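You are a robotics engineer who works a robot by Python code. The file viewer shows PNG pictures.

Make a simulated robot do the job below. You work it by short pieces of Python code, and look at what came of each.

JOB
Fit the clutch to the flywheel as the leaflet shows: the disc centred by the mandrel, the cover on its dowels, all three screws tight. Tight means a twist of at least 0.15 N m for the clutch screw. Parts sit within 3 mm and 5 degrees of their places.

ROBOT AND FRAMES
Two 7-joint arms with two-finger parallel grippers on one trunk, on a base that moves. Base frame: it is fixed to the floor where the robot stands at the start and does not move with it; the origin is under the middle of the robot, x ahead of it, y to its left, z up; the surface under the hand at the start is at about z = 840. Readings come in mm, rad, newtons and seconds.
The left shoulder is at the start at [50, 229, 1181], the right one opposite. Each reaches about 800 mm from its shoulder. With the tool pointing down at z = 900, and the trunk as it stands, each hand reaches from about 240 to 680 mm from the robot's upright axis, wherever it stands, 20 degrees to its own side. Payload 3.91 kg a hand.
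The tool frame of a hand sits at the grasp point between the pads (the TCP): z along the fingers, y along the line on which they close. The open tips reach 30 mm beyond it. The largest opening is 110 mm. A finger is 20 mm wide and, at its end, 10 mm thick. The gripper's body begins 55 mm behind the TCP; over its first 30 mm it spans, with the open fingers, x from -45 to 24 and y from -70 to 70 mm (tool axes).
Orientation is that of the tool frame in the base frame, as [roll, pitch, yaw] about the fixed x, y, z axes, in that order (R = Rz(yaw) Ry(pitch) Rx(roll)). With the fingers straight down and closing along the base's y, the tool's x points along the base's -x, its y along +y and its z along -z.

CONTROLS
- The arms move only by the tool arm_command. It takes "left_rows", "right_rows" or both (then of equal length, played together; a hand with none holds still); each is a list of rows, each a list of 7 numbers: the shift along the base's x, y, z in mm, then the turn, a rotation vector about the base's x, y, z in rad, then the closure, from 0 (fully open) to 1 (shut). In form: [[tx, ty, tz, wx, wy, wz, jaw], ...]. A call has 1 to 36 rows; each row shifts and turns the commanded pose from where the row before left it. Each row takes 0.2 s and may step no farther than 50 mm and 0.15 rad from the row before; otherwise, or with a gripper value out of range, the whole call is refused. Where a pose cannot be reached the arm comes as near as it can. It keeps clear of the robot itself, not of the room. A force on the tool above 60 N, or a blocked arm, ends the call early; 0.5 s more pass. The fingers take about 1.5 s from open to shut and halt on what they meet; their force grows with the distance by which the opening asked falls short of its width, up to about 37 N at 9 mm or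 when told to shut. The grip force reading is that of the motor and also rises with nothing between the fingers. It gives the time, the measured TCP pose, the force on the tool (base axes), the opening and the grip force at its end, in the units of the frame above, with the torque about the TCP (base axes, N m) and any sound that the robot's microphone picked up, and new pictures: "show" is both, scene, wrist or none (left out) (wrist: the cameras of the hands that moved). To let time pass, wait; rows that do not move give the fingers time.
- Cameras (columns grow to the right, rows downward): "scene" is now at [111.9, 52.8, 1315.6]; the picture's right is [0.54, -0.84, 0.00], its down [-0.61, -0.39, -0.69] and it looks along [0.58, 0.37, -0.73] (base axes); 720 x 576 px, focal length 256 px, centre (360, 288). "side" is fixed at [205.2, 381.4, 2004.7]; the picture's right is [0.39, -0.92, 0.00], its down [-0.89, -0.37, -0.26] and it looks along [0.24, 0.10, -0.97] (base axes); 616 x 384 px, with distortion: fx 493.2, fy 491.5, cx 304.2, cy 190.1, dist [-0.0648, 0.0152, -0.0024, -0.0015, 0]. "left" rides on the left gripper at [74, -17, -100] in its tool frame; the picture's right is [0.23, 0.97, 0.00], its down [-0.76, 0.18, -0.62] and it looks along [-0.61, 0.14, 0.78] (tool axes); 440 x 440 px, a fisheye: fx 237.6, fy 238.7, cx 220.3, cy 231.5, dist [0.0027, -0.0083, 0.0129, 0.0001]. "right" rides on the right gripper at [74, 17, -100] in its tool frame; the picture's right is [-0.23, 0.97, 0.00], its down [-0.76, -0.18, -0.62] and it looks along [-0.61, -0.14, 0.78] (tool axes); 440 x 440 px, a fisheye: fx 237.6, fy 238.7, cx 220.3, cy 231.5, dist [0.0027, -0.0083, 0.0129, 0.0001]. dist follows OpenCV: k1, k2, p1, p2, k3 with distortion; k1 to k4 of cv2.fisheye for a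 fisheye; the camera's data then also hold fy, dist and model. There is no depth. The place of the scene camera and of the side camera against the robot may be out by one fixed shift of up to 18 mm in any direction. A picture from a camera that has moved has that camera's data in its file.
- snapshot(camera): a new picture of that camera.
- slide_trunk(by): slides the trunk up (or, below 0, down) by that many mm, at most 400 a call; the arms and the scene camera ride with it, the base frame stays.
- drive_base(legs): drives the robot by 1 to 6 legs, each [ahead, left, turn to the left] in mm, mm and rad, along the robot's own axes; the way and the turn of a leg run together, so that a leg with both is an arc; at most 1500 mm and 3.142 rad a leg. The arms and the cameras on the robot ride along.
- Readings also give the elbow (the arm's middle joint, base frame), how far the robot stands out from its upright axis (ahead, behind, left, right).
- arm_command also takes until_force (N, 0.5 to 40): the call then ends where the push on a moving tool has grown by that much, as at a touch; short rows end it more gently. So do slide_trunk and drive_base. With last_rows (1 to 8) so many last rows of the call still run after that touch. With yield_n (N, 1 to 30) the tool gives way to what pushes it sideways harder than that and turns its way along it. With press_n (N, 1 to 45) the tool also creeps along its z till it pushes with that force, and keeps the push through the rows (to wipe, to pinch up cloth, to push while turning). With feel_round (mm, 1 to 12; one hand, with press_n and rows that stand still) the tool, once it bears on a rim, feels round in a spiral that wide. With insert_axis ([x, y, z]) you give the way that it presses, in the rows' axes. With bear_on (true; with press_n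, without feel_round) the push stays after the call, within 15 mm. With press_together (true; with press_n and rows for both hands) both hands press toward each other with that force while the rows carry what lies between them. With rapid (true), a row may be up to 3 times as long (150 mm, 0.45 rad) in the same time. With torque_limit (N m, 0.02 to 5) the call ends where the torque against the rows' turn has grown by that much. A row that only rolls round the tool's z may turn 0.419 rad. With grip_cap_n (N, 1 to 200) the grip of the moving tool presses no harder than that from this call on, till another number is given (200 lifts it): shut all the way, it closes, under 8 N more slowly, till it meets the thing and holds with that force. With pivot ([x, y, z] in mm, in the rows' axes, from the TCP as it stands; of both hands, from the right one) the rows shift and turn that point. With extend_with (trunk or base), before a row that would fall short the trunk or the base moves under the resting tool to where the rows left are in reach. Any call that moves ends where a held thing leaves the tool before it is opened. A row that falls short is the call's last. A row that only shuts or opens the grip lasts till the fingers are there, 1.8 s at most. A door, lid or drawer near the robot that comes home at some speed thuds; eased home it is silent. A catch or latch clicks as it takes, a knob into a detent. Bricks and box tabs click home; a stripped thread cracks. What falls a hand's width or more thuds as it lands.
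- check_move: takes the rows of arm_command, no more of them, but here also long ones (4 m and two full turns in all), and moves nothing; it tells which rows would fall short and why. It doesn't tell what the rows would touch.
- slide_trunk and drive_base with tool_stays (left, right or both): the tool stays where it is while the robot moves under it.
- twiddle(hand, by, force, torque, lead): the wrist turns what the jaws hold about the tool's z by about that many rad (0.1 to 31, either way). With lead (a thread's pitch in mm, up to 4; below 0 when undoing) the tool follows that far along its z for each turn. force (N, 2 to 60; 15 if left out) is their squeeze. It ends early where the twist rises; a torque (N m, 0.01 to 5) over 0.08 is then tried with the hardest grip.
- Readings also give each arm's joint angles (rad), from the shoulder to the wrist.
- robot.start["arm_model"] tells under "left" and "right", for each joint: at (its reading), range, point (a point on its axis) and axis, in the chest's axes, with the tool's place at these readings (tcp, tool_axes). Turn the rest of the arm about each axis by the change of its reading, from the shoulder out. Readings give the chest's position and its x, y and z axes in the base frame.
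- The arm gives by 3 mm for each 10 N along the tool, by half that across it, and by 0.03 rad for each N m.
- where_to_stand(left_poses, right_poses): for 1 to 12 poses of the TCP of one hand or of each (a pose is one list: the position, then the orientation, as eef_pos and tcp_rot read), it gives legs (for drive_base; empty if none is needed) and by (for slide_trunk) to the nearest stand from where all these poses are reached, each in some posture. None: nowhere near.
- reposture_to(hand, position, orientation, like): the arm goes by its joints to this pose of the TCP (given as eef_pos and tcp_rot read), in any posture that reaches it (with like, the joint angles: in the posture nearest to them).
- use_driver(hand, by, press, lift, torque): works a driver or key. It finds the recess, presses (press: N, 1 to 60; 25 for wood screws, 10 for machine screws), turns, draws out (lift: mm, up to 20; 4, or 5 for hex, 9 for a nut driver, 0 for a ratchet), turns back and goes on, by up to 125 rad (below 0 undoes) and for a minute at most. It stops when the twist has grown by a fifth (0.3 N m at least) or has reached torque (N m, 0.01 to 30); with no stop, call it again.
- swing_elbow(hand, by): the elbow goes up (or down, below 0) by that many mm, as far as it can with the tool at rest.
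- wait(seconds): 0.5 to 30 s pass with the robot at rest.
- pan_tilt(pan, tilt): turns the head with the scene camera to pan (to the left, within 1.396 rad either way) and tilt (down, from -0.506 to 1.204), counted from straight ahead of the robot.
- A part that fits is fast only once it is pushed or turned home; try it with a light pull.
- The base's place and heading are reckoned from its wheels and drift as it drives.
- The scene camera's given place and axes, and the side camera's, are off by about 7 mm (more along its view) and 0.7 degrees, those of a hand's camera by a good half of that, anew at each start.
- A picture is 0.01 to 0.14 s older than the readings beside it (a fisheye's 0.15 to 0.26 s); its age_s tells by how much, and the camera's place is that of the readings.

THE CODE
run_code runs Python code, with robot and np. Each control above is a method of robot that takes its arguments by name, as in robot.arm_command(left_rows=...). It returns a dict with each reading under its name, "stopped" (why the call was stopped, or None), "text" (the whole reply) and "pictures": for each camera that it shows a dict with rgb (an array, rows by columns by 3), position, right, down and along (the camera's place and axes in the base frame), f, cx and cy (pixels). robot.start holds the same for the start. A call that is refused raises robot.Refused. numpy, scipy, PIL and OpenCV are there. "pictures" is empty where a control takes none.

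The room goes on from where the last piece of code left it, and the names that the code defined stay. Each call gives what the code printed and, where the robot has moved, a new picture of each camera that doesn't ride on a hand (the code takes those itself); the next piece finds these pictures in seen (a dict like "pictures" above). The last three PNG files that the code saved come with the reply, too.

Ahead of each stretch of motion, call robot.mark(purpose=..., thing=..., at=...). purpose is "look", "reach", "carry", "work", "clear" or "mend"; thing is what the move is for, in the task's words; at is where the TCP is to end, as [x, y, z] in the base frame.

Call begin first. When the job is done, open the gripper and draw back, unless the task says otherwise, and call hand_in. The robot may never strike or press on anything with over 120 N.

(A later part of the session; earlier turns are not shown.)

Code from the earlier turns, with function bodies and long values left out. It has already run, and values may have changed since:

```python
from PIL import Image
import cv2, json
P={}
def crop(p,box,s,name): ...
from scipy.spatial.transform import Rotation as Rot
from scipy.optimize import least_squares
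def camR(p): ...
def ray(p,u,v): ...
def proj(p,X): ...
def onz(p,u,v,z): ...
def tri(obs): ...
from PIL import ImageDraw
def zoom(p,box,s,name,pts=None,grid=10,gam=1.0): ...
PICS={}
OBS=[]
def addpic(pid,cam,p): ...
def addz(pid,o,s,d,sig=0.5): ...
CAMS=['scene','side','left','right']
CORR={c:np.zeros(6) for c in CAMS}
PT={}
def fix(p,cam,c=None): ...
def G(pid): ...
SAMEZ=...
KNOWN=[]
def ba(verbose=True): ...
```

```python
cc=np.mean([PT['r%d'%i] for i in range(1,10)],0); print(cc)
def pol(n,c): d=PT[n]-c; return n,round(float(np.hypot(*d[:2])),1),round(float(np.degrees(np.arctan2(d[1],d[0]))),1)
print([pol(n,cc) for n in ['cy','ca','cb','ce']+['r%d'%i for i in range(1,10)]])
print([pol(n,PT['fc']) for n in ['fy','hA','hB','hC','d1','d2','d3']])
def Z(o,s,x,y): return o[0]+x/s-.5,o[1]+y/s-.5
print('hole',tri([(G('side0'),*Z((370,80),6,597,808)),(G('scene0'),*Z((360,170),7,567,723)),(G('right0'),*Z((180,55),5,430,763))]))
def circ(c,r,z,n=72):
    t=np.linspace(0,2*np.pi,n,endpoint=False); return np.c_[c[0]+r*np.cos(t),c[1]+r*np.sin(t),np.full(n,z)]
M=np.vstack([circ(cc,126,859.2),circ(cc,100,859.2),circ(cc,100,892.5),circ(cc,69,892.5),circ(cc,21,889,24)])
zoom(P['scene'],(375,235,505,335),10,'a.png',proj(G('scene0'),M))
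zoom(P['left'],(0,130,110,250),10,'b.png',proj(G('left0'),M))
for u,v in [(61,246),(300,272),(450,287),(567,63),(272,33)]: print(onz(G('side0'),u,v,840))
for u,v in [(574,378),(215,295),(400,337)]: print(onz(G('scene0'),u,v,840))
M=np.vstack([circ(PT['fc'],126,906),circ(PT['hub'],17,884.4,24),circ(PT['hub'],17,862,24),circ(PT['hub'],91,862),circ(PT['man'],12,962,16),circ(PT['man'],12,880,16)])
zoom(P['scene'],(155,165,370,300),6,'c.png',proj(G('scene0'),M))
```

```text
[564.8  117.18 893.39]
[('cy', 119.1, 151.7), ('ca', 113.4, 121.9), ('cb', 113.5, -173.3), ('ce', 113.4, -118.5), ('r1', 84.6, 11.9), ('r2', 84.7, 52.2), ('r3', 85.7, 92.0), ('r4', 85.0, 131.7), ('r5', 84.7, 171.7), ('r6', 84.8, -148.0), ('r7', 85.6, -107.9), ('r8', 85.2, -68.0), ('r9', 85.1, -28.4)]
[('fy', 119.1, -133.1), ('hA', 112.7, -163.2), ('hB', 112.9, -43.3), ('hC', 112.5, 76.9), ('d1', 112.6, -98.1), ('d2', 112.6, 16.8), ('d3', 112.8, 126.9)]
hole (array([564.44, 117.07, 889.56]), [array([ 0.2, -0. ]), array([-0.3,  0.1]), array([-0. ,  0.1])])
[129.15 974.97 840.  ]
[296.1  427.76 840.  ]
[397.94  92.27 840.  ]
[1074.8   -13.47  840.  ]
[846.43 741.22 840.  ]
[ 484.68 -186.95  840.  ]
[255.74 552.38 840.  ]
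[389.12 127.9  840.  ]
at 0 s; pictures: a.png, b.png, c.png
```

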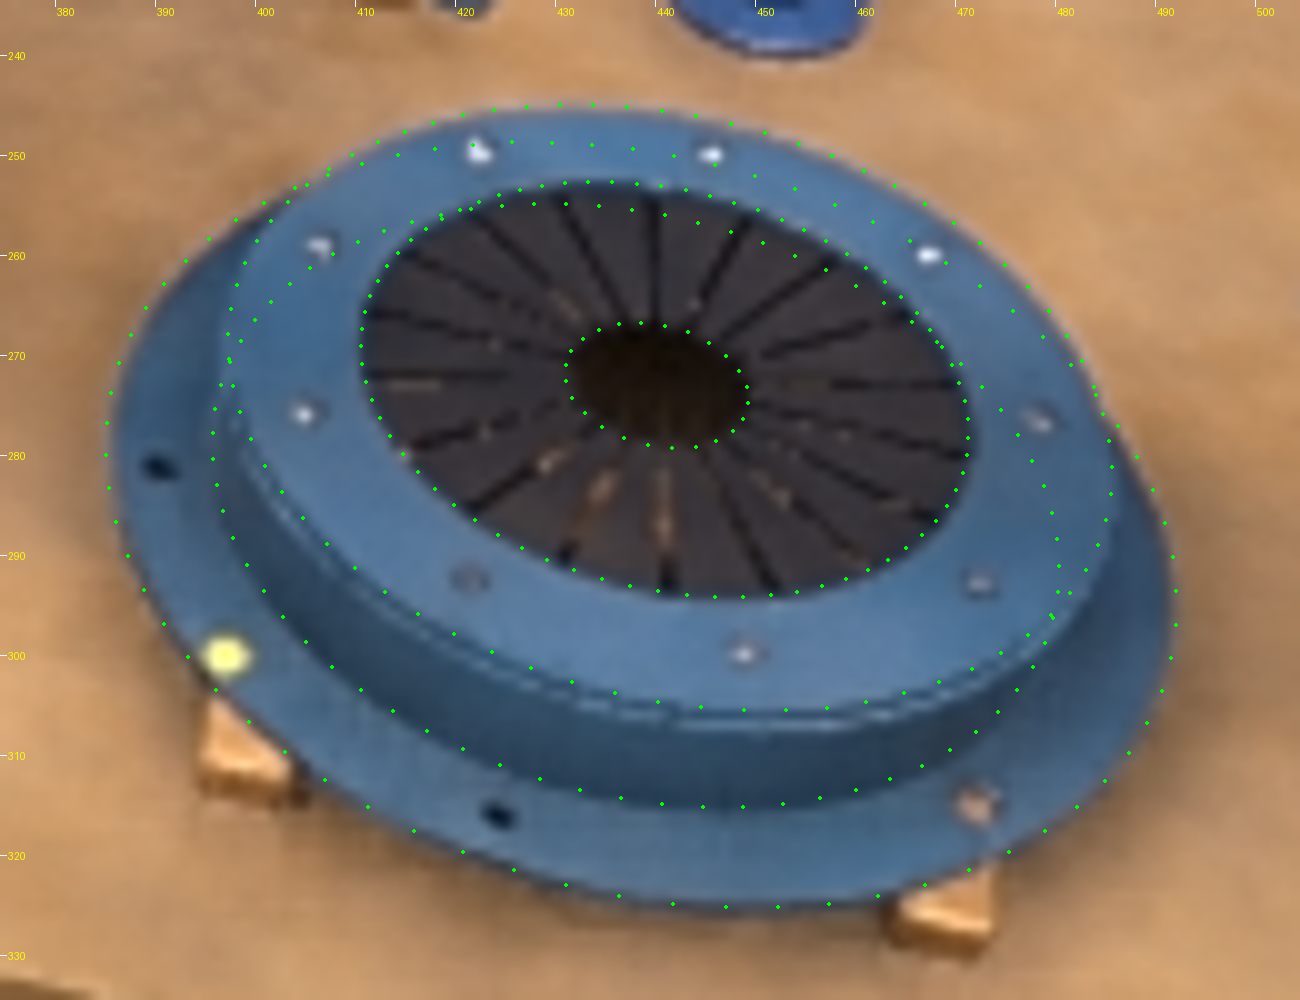

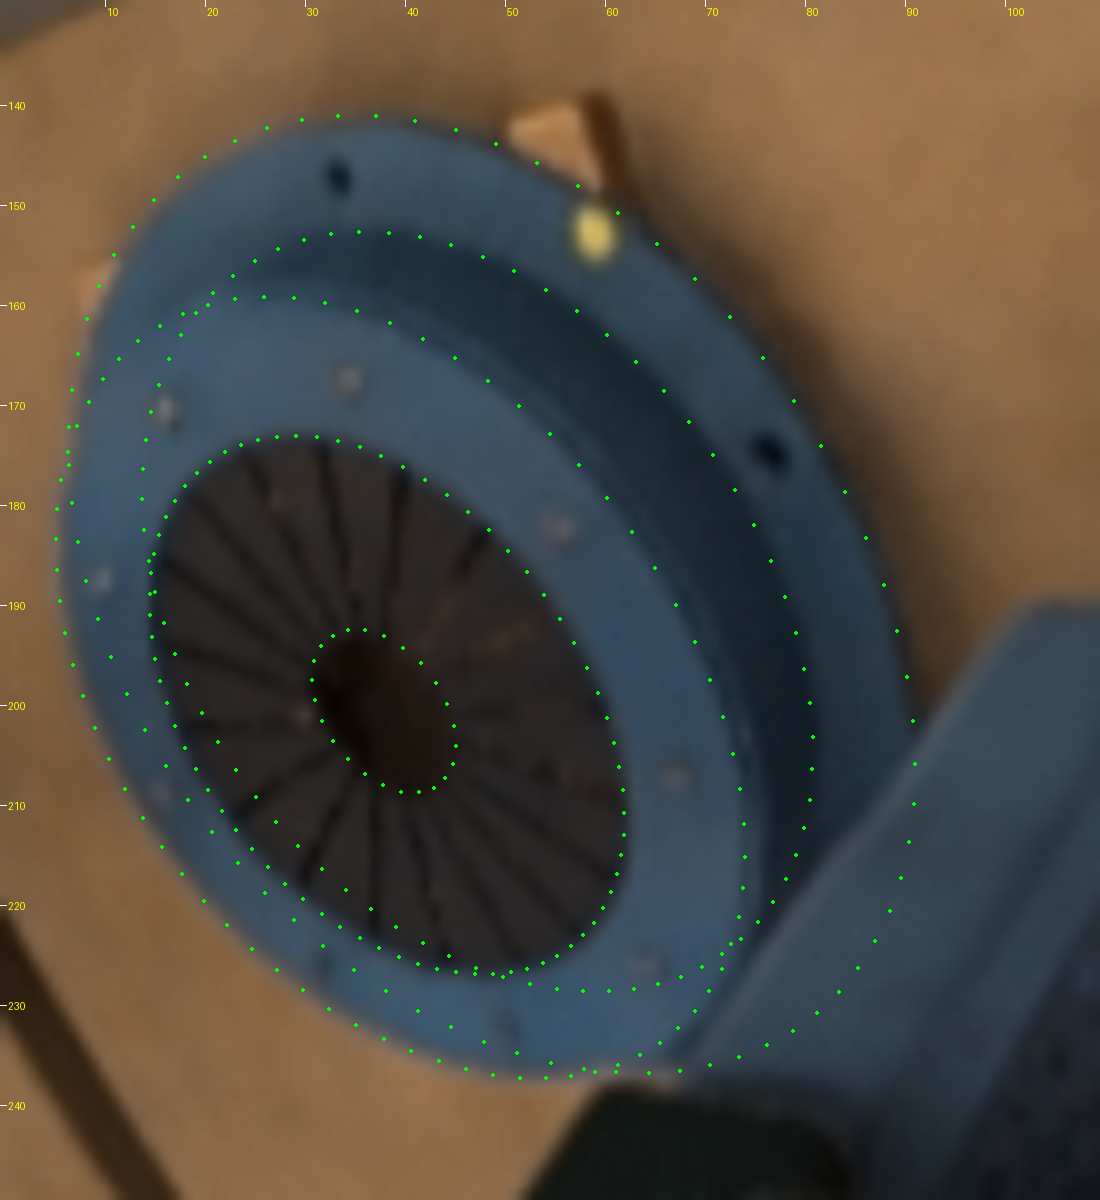

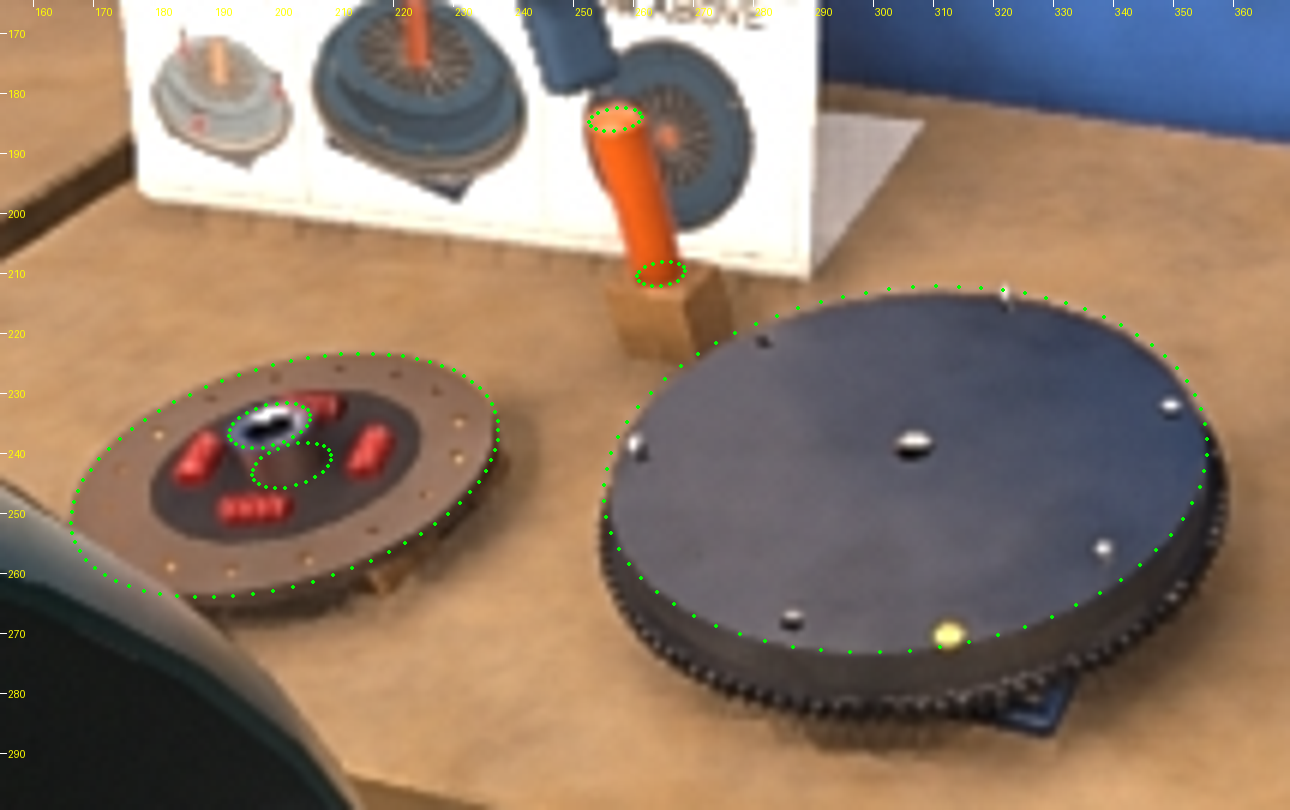

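```python
AM=robot.start['arm_model']
def fk(h,q):
    m=AM[h]; R=np.eye(3); t=np.zeros(3); pts=[]
    for i in range(7):
        a=np.array(m['axis'][i]); a/=np.linalg.norm(a); p=np.array(m['point'][i]); pts.append(R@p+t)
        Ri=Rot.from_rotvec(a*(q[i]-m['at'][i])).as_matrix()
        t=t+R@(p-Ri@p); R=R@Ri
    return R@np.array(m['tcp'])+t,R@np.array(m['tool_axes']).T,pts
def Rdown(phi):  # tool down, tool x (camera side) at azimuth phi (deg)
    return Rot.from_euler('xyz',[np.pi,0,np.radians(phi)]).as_matrix()
def ik(h,p,R,q0):
    lo,hi=np.array(AM[h]['range']).T
    def f(q):
        pp,RR,_=fk(h,q); return np.r_[pp-p,300*Rot.from_matrix(RR@R.T).as_rotvec(),2*(q-q0)]
    s=least_squares(f,np.clip(q0,lo+.06,hi-.06),bounds=(lo+.05,hi-.05)); return s.x,np.linalg.norm(s.fun[:6])
def Rz(d): return Rot.from_euler('z',d,degrees=True).as_matrix()
def u(d): return np.array([np.cos(np.radians(d)),np.sin(np.radians(d)),0])
fc=PT['fc']
def at(p,z): return np.array([p[0],p[1],z],float)
L=[('disc',at(PT['hub'],897),197),('fly',at(fc,950),197),('man',at(PT['man'],960),197),('cov0',at(cc+105*u(75),893),75),('cov0u',at(cc+105*u(80),1060),80),('cov1',at(fc+105*u(150),945),150)]
Rr=[('cov0',at(cc+105*u(255),893),255),('cov1u',at(fc+105*u(330),1060),330),('cov1',at(fc+105*u(330),945),330),('s1',at(PT['s1'],885),240),('s3',at(PT['s3'],885),197),('hA',at(PT['hA'],950),197),('hB',at(PT['hB'],950),317),('hC',at(PT['hC'],950),257),('key',at(PT['hold'],990),197),('hCk',at(PT['hC'],1060),257)]
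for a,b,hd in [(190,230,17),(180,220,17)]:
    o=a*u(17)+b*u(107)+[0,0,1181]; print('stand',o)
    for h,LL in(('left',L),('right',Rr)):
        q=np.array(robot.start[h+'_joint angles'])
        for n,p,phi in LL:
            q,e=ik(h,Rz(-hd)@(p-o),Rdown(phi-hd),q); print(h,n,q,round(e,1),fk(h,q)[2][3])
print(robot.where_to_stand(left_poses=[list(map(float,p))+[np.pi,0,float(np.radians(f))] for n,p,f in L],right_poses=[list(map(float,p))+[np.pi,0,float(np.radians(f))] for n,p,f in Rr])['text'])
```

```text
stand [ 114.45  275.5  1181.  ]
left disc [-0.79  2.08  0.25  2.06  1.64 -0.88  0.73] 0.0 [174.39 497.27  95.16]
left fly [-1.1   2.52  0.98  2.1   1.76 -1.01  1.33] 75.8 [287.83 397.14 108.  ]
left man [-1.1   2.52  0.73  1.5   2.04 -1.07  0.6 ] 10.8 [287.82 399.83 103.71]
left cov0 [-1.1   2.52  1.03  2.16  1.72 -0.76 -0.72] 304.2 [287.73 396.74 108.82]
left cov0u [-1.1   2.52  1.33  2.09  1.89 -1.02 -0.64] 260.3 [286.41 394.89 114.4 ]
left cov1 [-1.1   2.52  0.9   2.27  1.64 -1.03  0.67] 6.0 [287.93 397.97 106.48]
right cov0 [ 2.    1.24 -2.52  2.27 -1.96  1.15 -2.95] 72.0 [ 159.54 -517.94   31.84]
right cov1u [ 2.57 -0.15 -2.52  2.19 -1.92  0.25 -2.95] 182.1 [ 227.9  -170.63  247.87]
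right cov1 [ 2.24 -0.11 -2.52  2.08 -2.03  0.43 -2.95] 152.8 [ 301.39 -182.64  176.5 ]
right s1 [ 1.51  0.26 -1.84  1.1  -1.57  1.26 -2.95] 44.5 [ 353.74 -289.96  -22.93]
right s3 [ 1.49  0.36 -1.81  0.91 -1.47  1.31 -2.6 ] 0.0 [ 345.13 -321.19  -29.95]
right hA [ 1.63  0.06 -1.75  1.95 -1.58  1.39 -1.26] 0.0 [ 360.34 -228.84   13.74]
right hB [ 2.22 -0.03 -2.52  2.09 -1.88  0.49 -2.95] 130.7 [ 306.48 -207.53  173.93]
right hC [ 1.6  -0.3  -1.79  0.95 -1.42  1.41 -2.95] 0.3 [ 340.46 -118.96    4.92]
right key [ 1.67  0.54 -1.83  0.83 -1.37  1.48 -2.87] 0.0 [ 324.33 -373.     22.44]
right hCk [ 1.68 -0.29 -1.47  0.93 -1.53  1.69 -2.95] 0.8 [ 339.14 -120.2    32.51]
stand [ 107.81  263.01 1181.  ]
left disc [-0.8   2.09  0.25  2.    1.68 -0.88  0.67] 0.0 [177.12 495.66  96.08]
left fly [-1.1   2.52  0.97  2.07  1.77 -1.02  1.29] 70.9 [287.85 397.26 107.77]
left man [-1.1   2.52  0.71  1.46  2.06 -1.07  0.55] 13.9 [287.79 400.03 103.45]
left cov0 [-1.1   2.52  1.02  2.14  1.73 -0.76 -0.74] 298.2 [287.75 396.81 108.68]
left cov0u [-1.1   2.52  1.33  2.07  1.89 -1.02 -0.66] 254.1 [286.46 394.92 114.26]
left cov1 [-1.1   2.51  0.88  2.23  1.65 -1.03  0.63] 0.0 [287.77 398.42 106.12]
right cov0 [ 2.    1.2  -2.52  2.25 -1.93  1.12 -2.95] 66.8 [ 169.89 -513.12   37.43]
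right cov1u [ 2.55 -0.15 -2.52  2.15 -1.93  0.25 -2.95] 186.1 [ 232.93 -169.75  243.97]
right cov1 [ 2.22 -0.12 -2.52  2.04 -2.03  0.43 -2.95] 157.3 [ 303.26 -180.17  173.13]
right s1 [ 1.51  0.22 -1.84  1.06 -1.57  1.25 -2.95] 49.8 [ 355.68 -278.72  -24.19]
right s3 [ 1.47  0.3  -1.8   0.81 -1.46  1.32 -2.63] 0.0 [ 349.9  -302.68  -33.6 ]
right hA [ 1.62  0.04 -1.75  1.89 -1.58  1.39 -1.29] 0.0 [ 360.28 -221.36   12.92]
right hB [ 2.21 -0.05 -2.52  2.06 -1.87  0.48 -2.95] 135.2 [ 307.66 -202.56  171.49]
right hC [ 1.53 -0.32 -1.67  0.9  -1.56  1.47 -2.95] 8.6 [ 337.58 -112.41  -14.35]
right key [ 1.6   0.49 -1.64  0.74 -1.51  1.55 -2.89] 0.0 [ 332.51 -358.07    5.4 ]
right hCk [ 1.66 -0.32 -1.45  0.89 -1.57  1.69 -2.95] 10.4 [ 336.27 -112.05   29.5 ]
legs: None
by: None
at 0 s; pictures: scene, side
```

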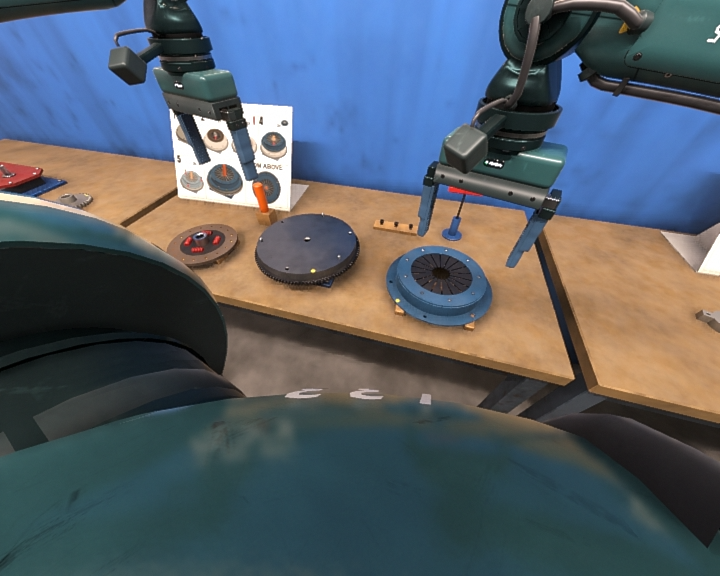

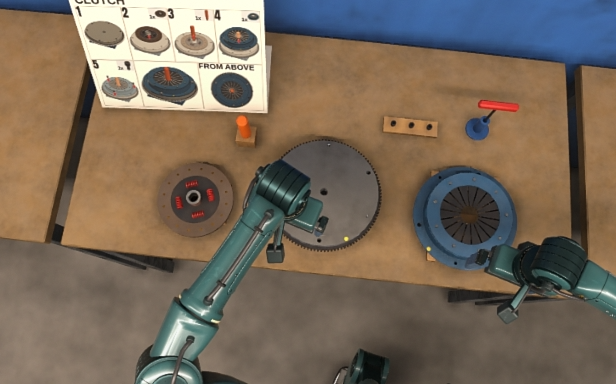

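```python
L=[('discU',at(PT['hub'],1000),197),('disc',at(PT['hub'],897),197),('fly',at(fc,950),197),('man',at(PT['man'],960),197),('cov0',at(cc+105*u(85),893),85),('cov0u',at(cc+105*u(90),1060),90),('cov1u',at(fc+105*u(160),1060),160),('cov1',at(fc+105*u(160),945),160)]
Rr=[('cov0',at(cc+105*u(265),893),265),('cov1u',at(fc+105*u(340),1060),340),('cov1',at(fc+105*u(340),945),340),('s1',at(PT['s1'],885),17),('s3',at(PT['s3'],885),17),('hA',at(PT['hA'],950),197),('hB',at(PT['hB'],950),317),('hC',at(PT['hC'],950),77),('key',at(PT['hold'],990),287),('hCk',at(PT['hC'],1060),17)]
for a,b,hd,zt in [(190,230,17,1181),(170,200,17,1181),(180,200,22,1181),(180,200,10,1181)]:
    o=a*u(17)+b*u(107)+[0,0,zt]; print('stand',a,b,hd,o)
    for h,LL,q in(('left',L,[0.6,1.0,-0.6,1.8,1.9,-1.2,0.3]),('right',Rr,[.8,1.0,-1.0,2,-1.3,1.2,2.5])):
        q=np.array(q)
        for n,p,phi in LL:
            q0=q.copy()
            if n=='hA': q0[6]=-2
            if n=='hB': q0[6]=1
            q,e=ik(h,Rz(-hd)@(p-o),Rdown(phi-hd),q0); print(h,n,q,round(e,1),fk(h,q)[2][3])
```

```text
stand 190 230 17 [ 114.45  275.5  1181.  ]
left discU [ 0.76  1.33 -0.64  2.11  1.49 -1.78  0.68] 0.0 [120.81 527.17 -50.78]
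left disc [ 0.57  1.31 -0.77  2.05  1.29 -1.52  0.66] 0.0 [112.77 524.62 -71.86]
left fly [ 1.02  0.36 -1.08  1.88  1.13 -1.96  1.3 ] 0.0 [ 307.36  323.21 -146.24]
left man [ 1.13  0.68 -0.97  1.45  1.18 -1.82  0.62] 0.0 [282.14 410.74 -97.88]
left cov0 [ 1.31 -0.35 -1.56  0.95  1.32 -1.5  -0.65] 5.2 [324.62 103.56 -73.11]
left cov0u [ 1.66 -0.35 -1.43  1.    1.59 -1.71 -0.51] 0.1 [332.84 103.74  28.39]
left cov1u [ 1.7   0.72 -1.44  2.26  1.78 -1.67  0.91] 0.0 [294.01 418.25  33.75]
left cov1 [ 1.47  0.72 -1.65  2.28  1.42 -1.51  0.92] 0.0 [293.94 419.63 -25.43]
right cov0 [ 0.77  1.45 -1.06  2.07 -1.79  1.37  2.57] 0.0 [  95.27 -534.57  -32.8 ]
right cov1u [ 1.49  0.18 -1.24  1.4  -1.71  1.87  1.83] 0.0 [ 358.07 -264.79  -17.61]
right cov1 [ 1.31  0.2  -1.35  1.41 -1.85  1.69  1.81] 0.0 [ 348.31 -272.55  -74.92]
right s1 [ 1.32  0.15 -1.4   0.78 -1.84  1.48  0.62] 0.1 [ 350.28 -256.35  -74.73]
right s3 [ 1.3   0.37 -1.38  0.91 -1.82  1.49  0.53] 0.0 [ 336.43 -322.56  -75.52]
right hA [ 1.3   0.08 -1.49  1.95 -1.8   1.72 -1.3 ] 0.0 [ 349.46 -233.58  -82.46]
right hB [ 1.23  0.33 -1.27  1.62 -1.89  1.77  2.26] 0.0 [ 334.63 -310.49  -94.05]
right hC [ 1.38 -0.29 -1.42  0.95 -1.84  1.63  0.18] 0.1 [ 336.4  -120.76  -52.54]
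right key [ 1.41  0.53 -1.18  0.83 -1.88  1.71  1.83] 0.1 [ 324.69 -369.66  -35.47]
right hCk [ 1.55 -0.32 -1.26  0.93 -1.78  1.81  1.22] 0.0 [ 338.29 -113.31    1.18]
stand 170 200 17 [ 104.1   240.96 1181.  ]
left discU [ 0.78  1.33 -0.64  1.98  1.47 -1.78  0.56] 0.0 [121.95 527.01 -50.07]
left disc [ 0.59  1.3  -0.76  1.93  1.31 -1.51  0.54] 0.0 [114.93 524.34 -71.07]
left fly [ 1.01  0.43 -1.03  1.85  1.13 -1.95  1.19] 0.0 [ 300.22  342.69 -144.78]
left man [ 1.15  0.67 -0.95  1.32  1.16 -1.81  0.49] 0.0 [284.54 410.06 -93.3 ]
left cov0 [ 1.2  -0.3  -1.36  0.96  1.09 -1.62 -0.74] 0.1 [ 321.89  119.17 -102.52]
left cov0u [ 1.46 -0.31 -1.15  1.06  1.24 -1.91 -0.57] 0.0 [338.69 116.72 -23.38]
left cov1u [ 1.34  0.74 -1.06  2.23  1.65 -1.96  0.82] 0.0 [287.39 424.1  -45.6 ]
left cov1 [ 1.11  0.79 -1.25  2.24  1.31 -1.76  0.73] 0.0 [259.89 436.92 -95.98]
right cov0 [ 0.82  1.32 -1.07  2.05 -1.83  1.45  2.65] 0.0 [ 124.19 -525.42  -55.95]
right cov1u [ 1.51  0.05 -1.23  1.21 -1.75  1.86  1.76] 0.1 [ 360.36 -226.96  -13.01]
right cov1 [ 1.32  0.08 -1.34  1.23 -1.87  1.68  1.75] 0.0 [ 352.26 -234.1   -71.5 ]
right s1 [ 1.35 -0.07 -1.37  0.41 -1.86  1.45  0.47] 0.2 [ 350.96 -187.04  -64.5 ]
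right s3 [ 1.32  0.21 -1.36  0.69 -1.85  1.48  0.46] 0.0 [ 348.46 -274.64  -73.04]
right hA [ 1.3  -0.01 -1.48  1.8  -1.82  1.72 -1.37] 0.0 [ 348.84 -207.26  -81.97]
right hB [ 1.25  0.21 -1.26  1.46 -1.92  1.77  2.21] 0.0 [ 343.   -275.29  -92.24]
right hC [ 1.47 -0.35 -1.57  0.82 -1.66  1.5   0.13] 18.3 [ 332.82 -103.53  -27.73]
right key [ 1.55  0.41 -1.5   0.65 -1.63  1.59  1.81] 0.1 [ 341.89 -335.12   -5.82]
right hCk [ 1.73 -0.35 -1.57  0.81 -1.43  1.6   1.17] 19.7 [ 330.52 -103.53   45.4 ]
stand 180 200 22 [ 113.66  243.89 1181.  ]
left discU [ 0.89  1.18 -0.73  1.95  1.42 -1.84  0.56] 0.0 [160.11 511.11 -69.2 ]
left disc [ 0.7   1.17 -0.83  1.9   1.26 -1.59  0.52] 0.0 [146.63 509.03 -93.49]
left fly [ 1.03  0.33 -1.06  1.81  1.11 -1.96  1.17] 0.0 [ 311.36  312.9  -145.42]
left man [ 1.18  0.56 -0.99  1.26  1.14 -1.8   0.47] 0.0 [305.89 379.04 -92.21]
left cov0 [ 1.31 -0.35 -1.57  0.97  1.31 -1.49 -0.71] 9.6 [324.45 103.56 -73.72]
left cov0u [ 1.75 -0.35 -1.56  1.01  1.75 -1.61 -0.59] 2.9 [329.36 103.56  52.14]
left cov1u [ 1.89  0.71 -1.67  2.19  1.84 -1.53  0.72] 0.0 [284.87 417.23  76.82]
left cov1 [ 1.67  0.69 -1.85  2.2   1.51 -1.35  0.77] 0.0 [300.   412.29  20.04]
right cov0 [ 0.74  1.52 -1.07  2.14 -1.79  1.32  2.68] 0.0 [  79.77 -537.66  -18.53]
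right cov1u [ 1.5   0.2  -1.24  1.38 -1.7   1.86  1.88] 0.1 [ 357.13 -272.98  -15.33]
right cov1 [ 1.32  0.23 -1.36  1.39 -1.84  1.68  1.86] 0.0 [ 347.72 -280.18  -72.4 ]
right s1 [ 1.31  0.21 -1.4   0.81 -1.83  1.48  0.68] 0.1 [ 348.26 -273.47  -74.59]
right s3 [ 1.29  0.44 -1.38  0.97 -1.81  1.48  0.61] 0.0 [ 329.02 -342.84  -75.39]
right hA [ 1.3   0.08 -1.48  1.9  -1.81  1.72 -1.26] 0.0 [ 349.8  -233.    -81.25]
right hB [ 1.23  0.35 -1.25  1.61 -1.89  1.77  2.31] 0.0 [ 332.57 -316.51  -94.84]
right hC [ 1.39 -0.29 -1.4   0.86 -1.85  1.62  0.17] 0.1 [ 336.68 -120.45  -50.3 ]
right key [ 1.37  0.62 -1.12  0.95 -1.9   1.74  1.92] 0.1 [ 309.06 -394.63  -44.24]
right hCk [ 1.55 -0.32 -1.23  0.84 -1.82  1.82  1.21] 0.0 [ 337.93 -112.41    1.27]
stand 180 200 10 [ 113.66  243.89 1181.  ]
left discU [ 0.6   1.73 -0.65  2.1   1.66 -1.46  0.56] 0.0 [ 42.41 537.02  39.51]
left disc [ 0.45  1.63 -0.81  2.05  1.45 -1.23  0.59] 0.0 [ 61.15 539.32   8.69]
left fly [ 1.03  0.64 -1.08  2.01  1.24 -1.88  1.33] 0.0 [ 277.49  399.71 -124.9 ]
left man [ 1.1   0.94 -0.98  1.52  1.28 -1.75  0.6 ] 0.0 [230.5  468.97 -79.56]
left cov0 [ 1.21 -0.1  -1.4   1.19  1.16 -1.62 -0.58] 0.0 [ 337.94  177.47 -104.55]
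left cov0u [ 1.47 -0.12 -1.2   1.27  1.35 -1.9  -0.41] 0.0 [354.56 172.88 -24.24]
left cov1u [ 1.35  0.92 -1.05  2.37  1.73 -1.91  0.91] 0.0 [248.07 465.98 -33.24]
left cov1 [ 1.1   0.98 -1.26  2.38  1.33 -1.7   0.82] 0.0 [221.08 475.69 -79.81]
right cov0 [ 0.92  1.14 -1.12  1.99 -1.87  1.53  2.62] 0.0 [ 170.46 -503.66  -80.94]
right cov1u [ 1.52 -0.11 -1.24  1.09 -1.77  1.84  1.69] 0.1 [ 355.8  -174.97   -8.11]
right cov1 [ 1.33 -0.09 -1.36  1.11 -1.88  1.66  1.68] 0.0 [ 349.49 -182.05  -67.84]
right s1 [ 1.37 -0.32 -1.35  0.14 -1.88  1.4   0.34] 11.0 [ 332.95 -112.4   -53.29]
right s3 [ 1.35 -0.06 -1.35  0.39 -1.87  1.45  0.32] 0.0 [ 351.65 -191.98  -64.32]
right hA [ 1.31 -0.13 -1.5   1.73 -1.81  1.71 -1.43] 0.0 [ 344.56 -168.92  -78.27]
right hB [ 1.27  0.06 -1.3   1.36 -1.92  1.74  2.16] 0.0 [ 348.5  -227.67  -86.  ]
right hC [ 1.46 -0.35 -1.57  0.98 -1.68  1.46  0.16] 50.5 [ 332.51 -103.53  -30.73]
right key [ 1.56  0.12 -1.51  0.33 -1.63  1.58  1.66] 0.1 [ 360.12 -246.79   -2.44]
right hCk [ 1.75 -0.35 -1.57  0.97 -1.41  1.52  1.2 ] 51.5 [ 329.85 -103.53   49.42]
at 0 s; pictures: none, as the robot has not moved
```

```python
def leg(D,th):
    if abs(th)<1e-6: return [float(D[0]),float(D[1]),0.]
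    V=np.sin(th)/th*np.eye(2)+(1-np.cos(th))/th*np.array([[0,-1],[1,0]])
    v=np.linalg.solve(V,D[:2]); return [float(v[0]),float(v[1]),float(th)]
o=170*u(17)+180*u(107)
robot.mark(purpose='reach',thing='disc',at=[356,723,897])
r=robot.drive_base(legs=[leg(o,np.radians(17))]); print(r['text'])
r=robot.pan_tilt(pan=0.15,tilt=0.812); print(r['text'])
```

```text
time: 2.7
left_eef_pos: [315.2, 777.1, 1146.3]
left_tcp_rot: [3.141, 0.001, -2.851]
left_force: [0.4, 0.0, -0.3]
left_wrist_torque: [-0.01, 0.0, 0.03]
left_width: 110.0
left_gripper_force: 0.1
left_joint angles: [0.103, 1.953, 0.072, 1.756, 1.979, -1.667, 0.201]
left_elbow: [17.2, 734.6, 1299.3]
right_eef_pos: [482.6, 411.1, 1115.2]
right_tcp_rot: [3.14, 0.001, -2.857]
right_force: [0.5, -0.1, 1.1]
right_wrist_torque: [0.03, -0.01, 0.03]
right_width: 110.0
right_gripper_force: 0.0
right_joint angles: [1.874, 0.024, -1.534, 1.426, -1.276, 1.656, -1.719]
right_elbow: [506.9, 113.1, 1273.7]
trunk travel left (down, up): [-401.0, 102.0]
robot x, y, heading: [113.3, 222.3, 0.291]
stands out: [455.0, 295.0, 580.0, 295.0]
chest position: [110.9, 220.9, 1181.6]
chest axes: [[0.9586, 0.2846, -0.0001], [-0.2846, 0.9586, -0.0003], [0.0, 0.0003, 1.0]]
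head pan, tilt: [0.569, 0.812]
time: 4.0
left_eef_pos: [315.2, 777.1, 1146.6]
left_tcp_rot: [3.141, 0.001, -2.851]
left_force: [1.1, 0.2, 0.3]
left_wrist_torque: [-0.02, 0.01, 0.01]
left_width: 110.0
left_gripper_force: 0.1
left_joint angles: [0.103, 1.953, 0.072, 1.756, 1.979, -1.667, 0.201]
left_elbow: [17.2, 734.6, 1299.3]
right_eef_pos: [482.6, 411.1, 1115.3]
right_tcp_rot: [3.14, 0.001, -2.857]
right_force: [0.2, 0.3, -0.4]
right_wrist_torque: [-0.01, 0.0, -0.01]
right_width: 110.0
right_gripper_force: 0.1
right_joint angles: [1.874, 0.024, -1.534, 1.426, -1.276, 1.656, -1.719]
right_elbow: [506.9, 113.1, 1273.7]
trunk travel left (down, up): [-401.0, 102.0]
robot x, y, heading: [113.3, 222.5, 0.291]
stands out: [455.0, 295.0, 580.0, 295.0]
chest position: [110.9, 220.8, 1181.6]
chest axes: [[0.9586, 0.2847, 0.0], [-0.2847, 0.9586, 0.0], [0.0, 0.0, 1.0]]
head pan, tilt: [0.152, 0.812]
at 4 s; pictures: scene, side
```

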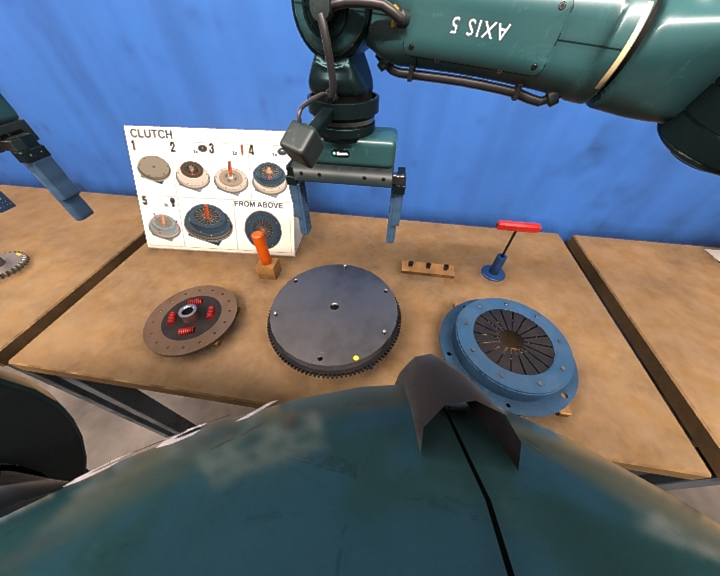

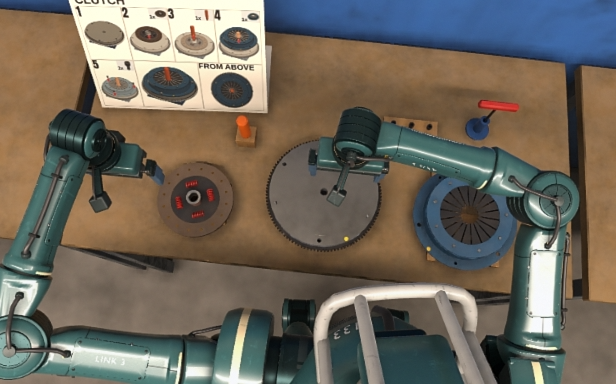

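```python
def snap(cam,pid,n=3):
    ps=[robot.snapshot(camera=cam)['pictures'][cam] for i in range(n)]
    p=dict(ps[-1]); p['rgb']=np.mean([q['rgb'] for q in ps],0).round().astype(np.uint8)
    addpic(pid,cam,p); return p
for c in CAMS: snap(c,c+'1')
def show(pid,box,s,name,names=None,extra=None,gam=1.0,grid=10):
    pts=[PT[n] for n in (names or [])]
    if extra is not None: pts+=list(extra)
    zoom(PICS[pid][1],box,s,name,proj(G(pid),pts) if len(pts) else None,gam=gam,grid=grid)
show('scene1',(115,115,415,385),5,'a.png')
show('left1',(0,60,300,320),5,'b.png')
show('right1',(20,40,420,300),4,'c.png')
```

```text
at 4 s; pictures: a.png, b.png, c.png
```

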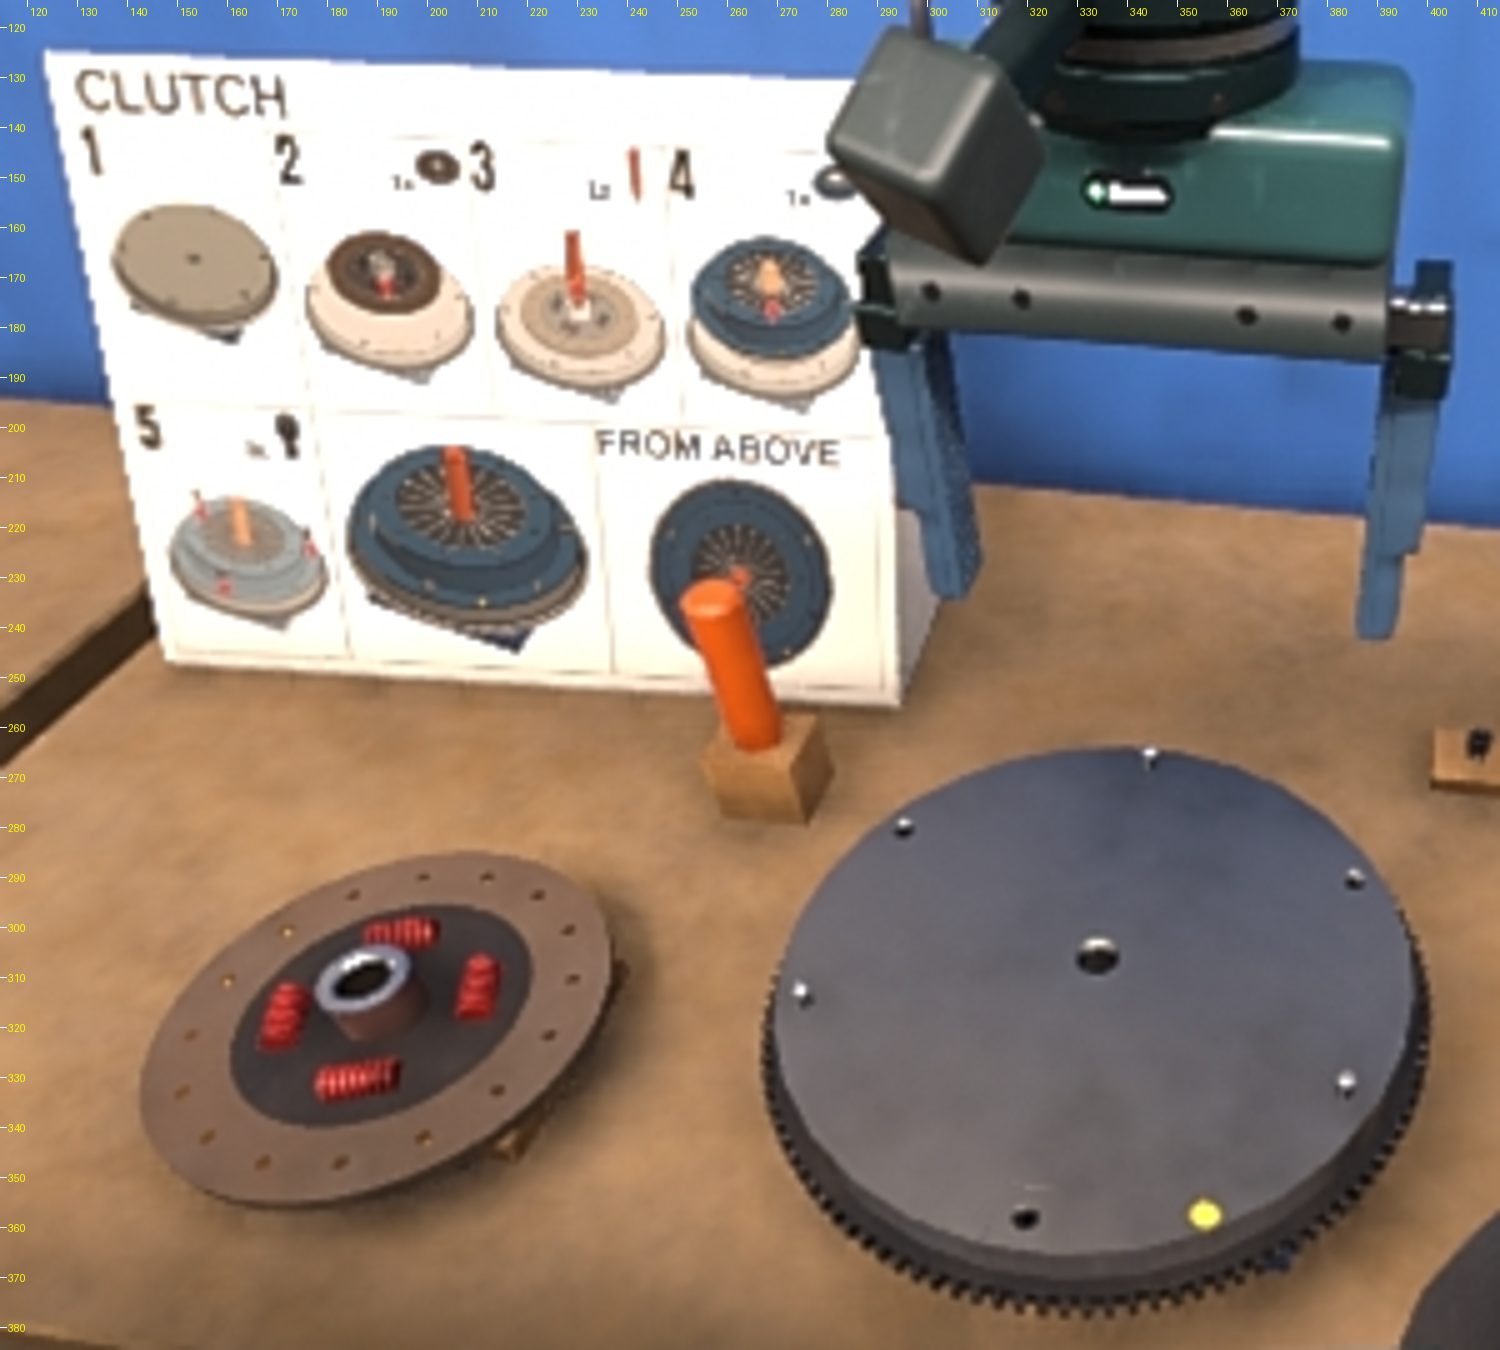

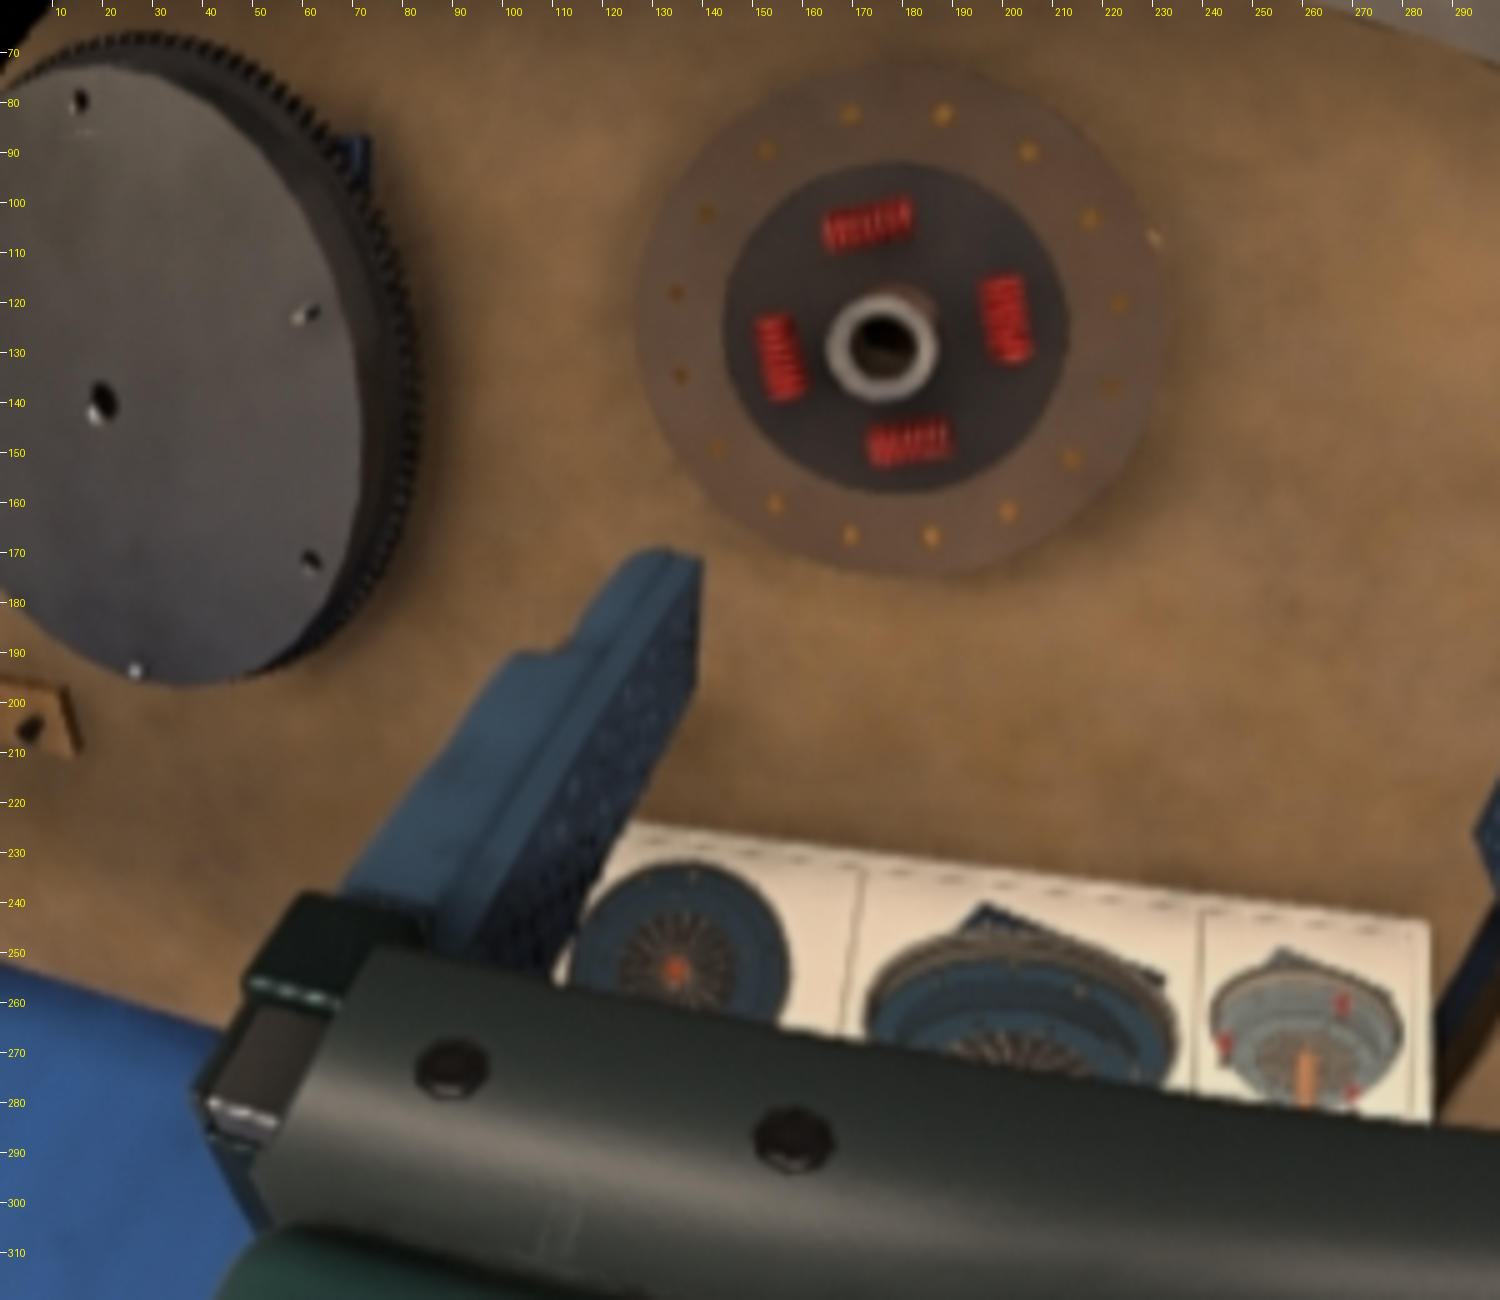

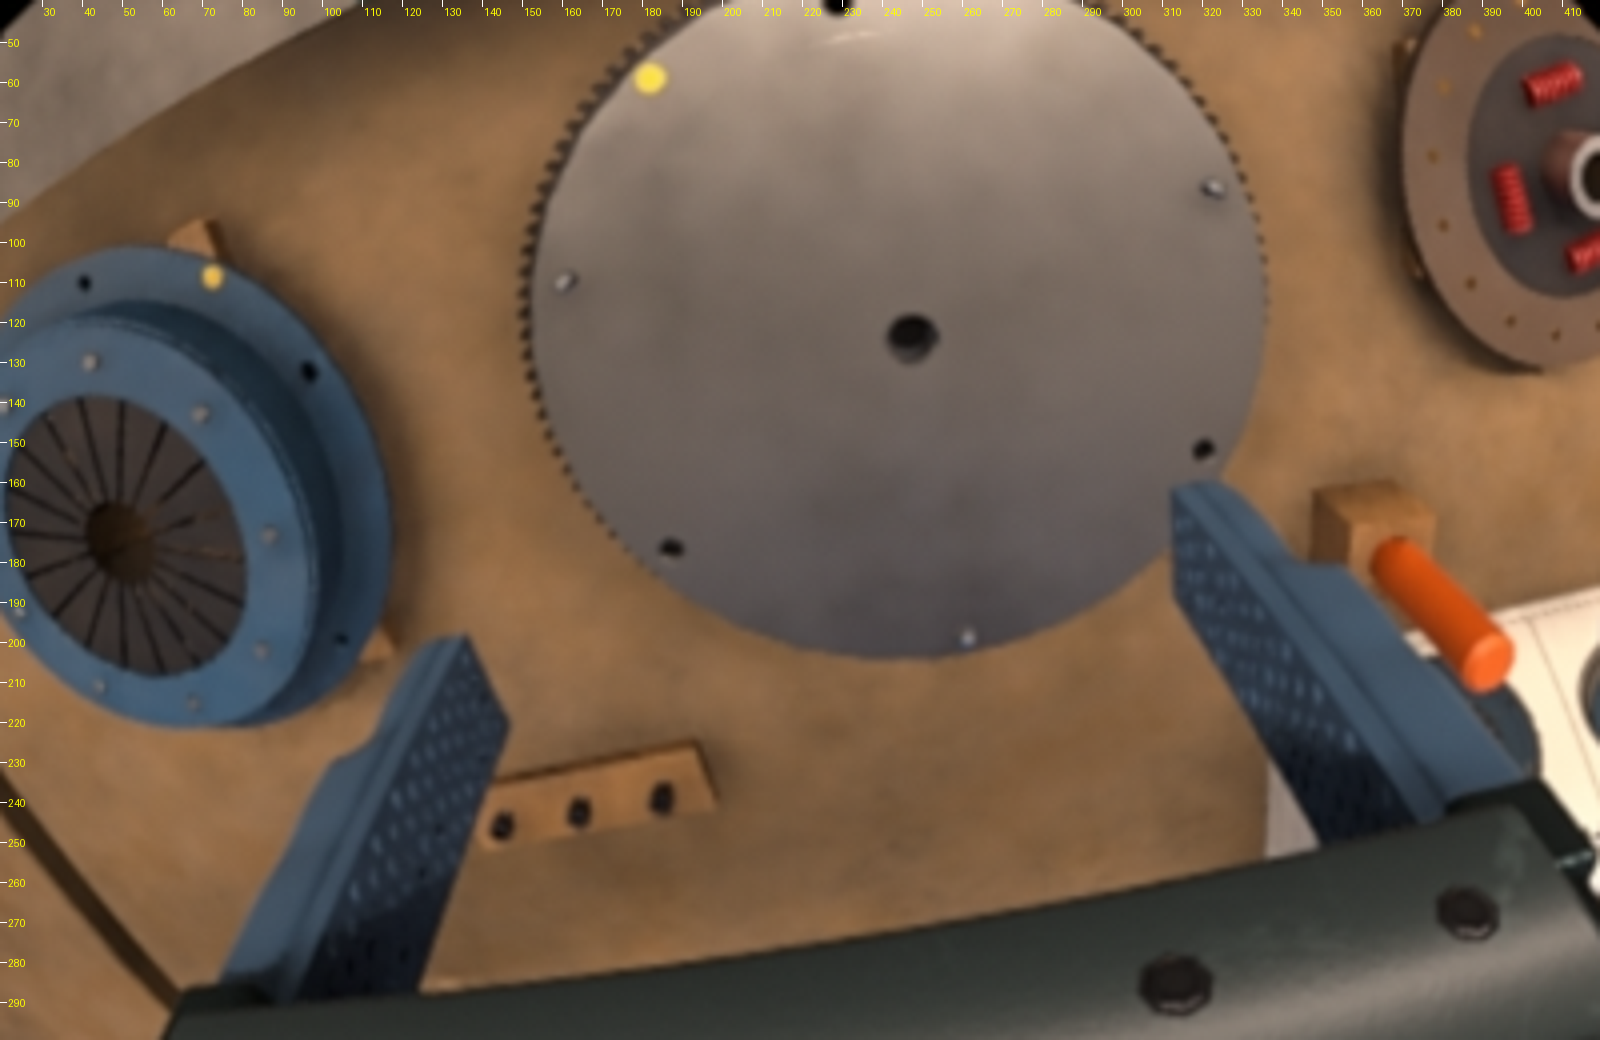

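```python
addz('scene1',(115,115),5,dict(fc=(1097,955),fy=(1205,1214),hA=(1025,1217),hB=(1355,879),hC=(903,826),d1=(1347,1080),d2=(1150,753),d3=(800,990),hub=(363,978),man=(711,597)))
addz('left1',(0,60),5,dict(fc=(102,403),hA=(79,102),hC=(310,562),d3=(299,317),d2=(135,671),hub=(881,348)))
addz('right1',(20,40),4,dict(fc=(912,339),fy=(650,78),hB=(671,549),hC=(1204,450),d1=(563,283),d2=(968,638),d3=(1217,188),man=(1489,663),cy=(212,276),ca=(309,371),cb=(84,283),cd=(341,638),r5=(90,362),r4=(200,414),r3=(269,536),r2=(261,652),r1=(193,704),r9=(99,687),s1=(661,804),s2=(578,817),s3=(501,830)))
addz('side0',(370,80),6,dict(cd=(420,584)))
addz('left0',(0,130),10,dict(cy=(595,233),cb=(339,177),ca=(769,452),r5=(349,380),r4=(560,528),r3=(676,778),r6=(166,410)))
S=robot.snapshot(camera='left'); print(S.keys())
LAST=r
def pose(h,r=None):
    r=r or LAST
    return np.array(r[h+'_eef_pos'],float),Rot.from_euler('xyz',r[h+'_tcp_rot']).as_matrix()
def tips(h,w=None,r=None):
    p,R=pose(h,r); w=w or (r or LAST)[h+'_width']
    return np.array([p+R@[x,y*w/2,z] for x in(10,-10) for y in(1,-1) for z in (30,0,-30)])
for h,n in(('left','a.png'),('right','b.png')):
    zoom(PICS[h+'1'][1],(80,140,360,300),5,n,proj(PICS[h+'1'][1],tips(h)))
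show('scene1',(390,210,590,425),6,'c.png')
```

```text
dict_keys(['stopped', 'text', 'taken', 'pictures'])
at 4 s; pictures: a.png, b.png, c.png
```

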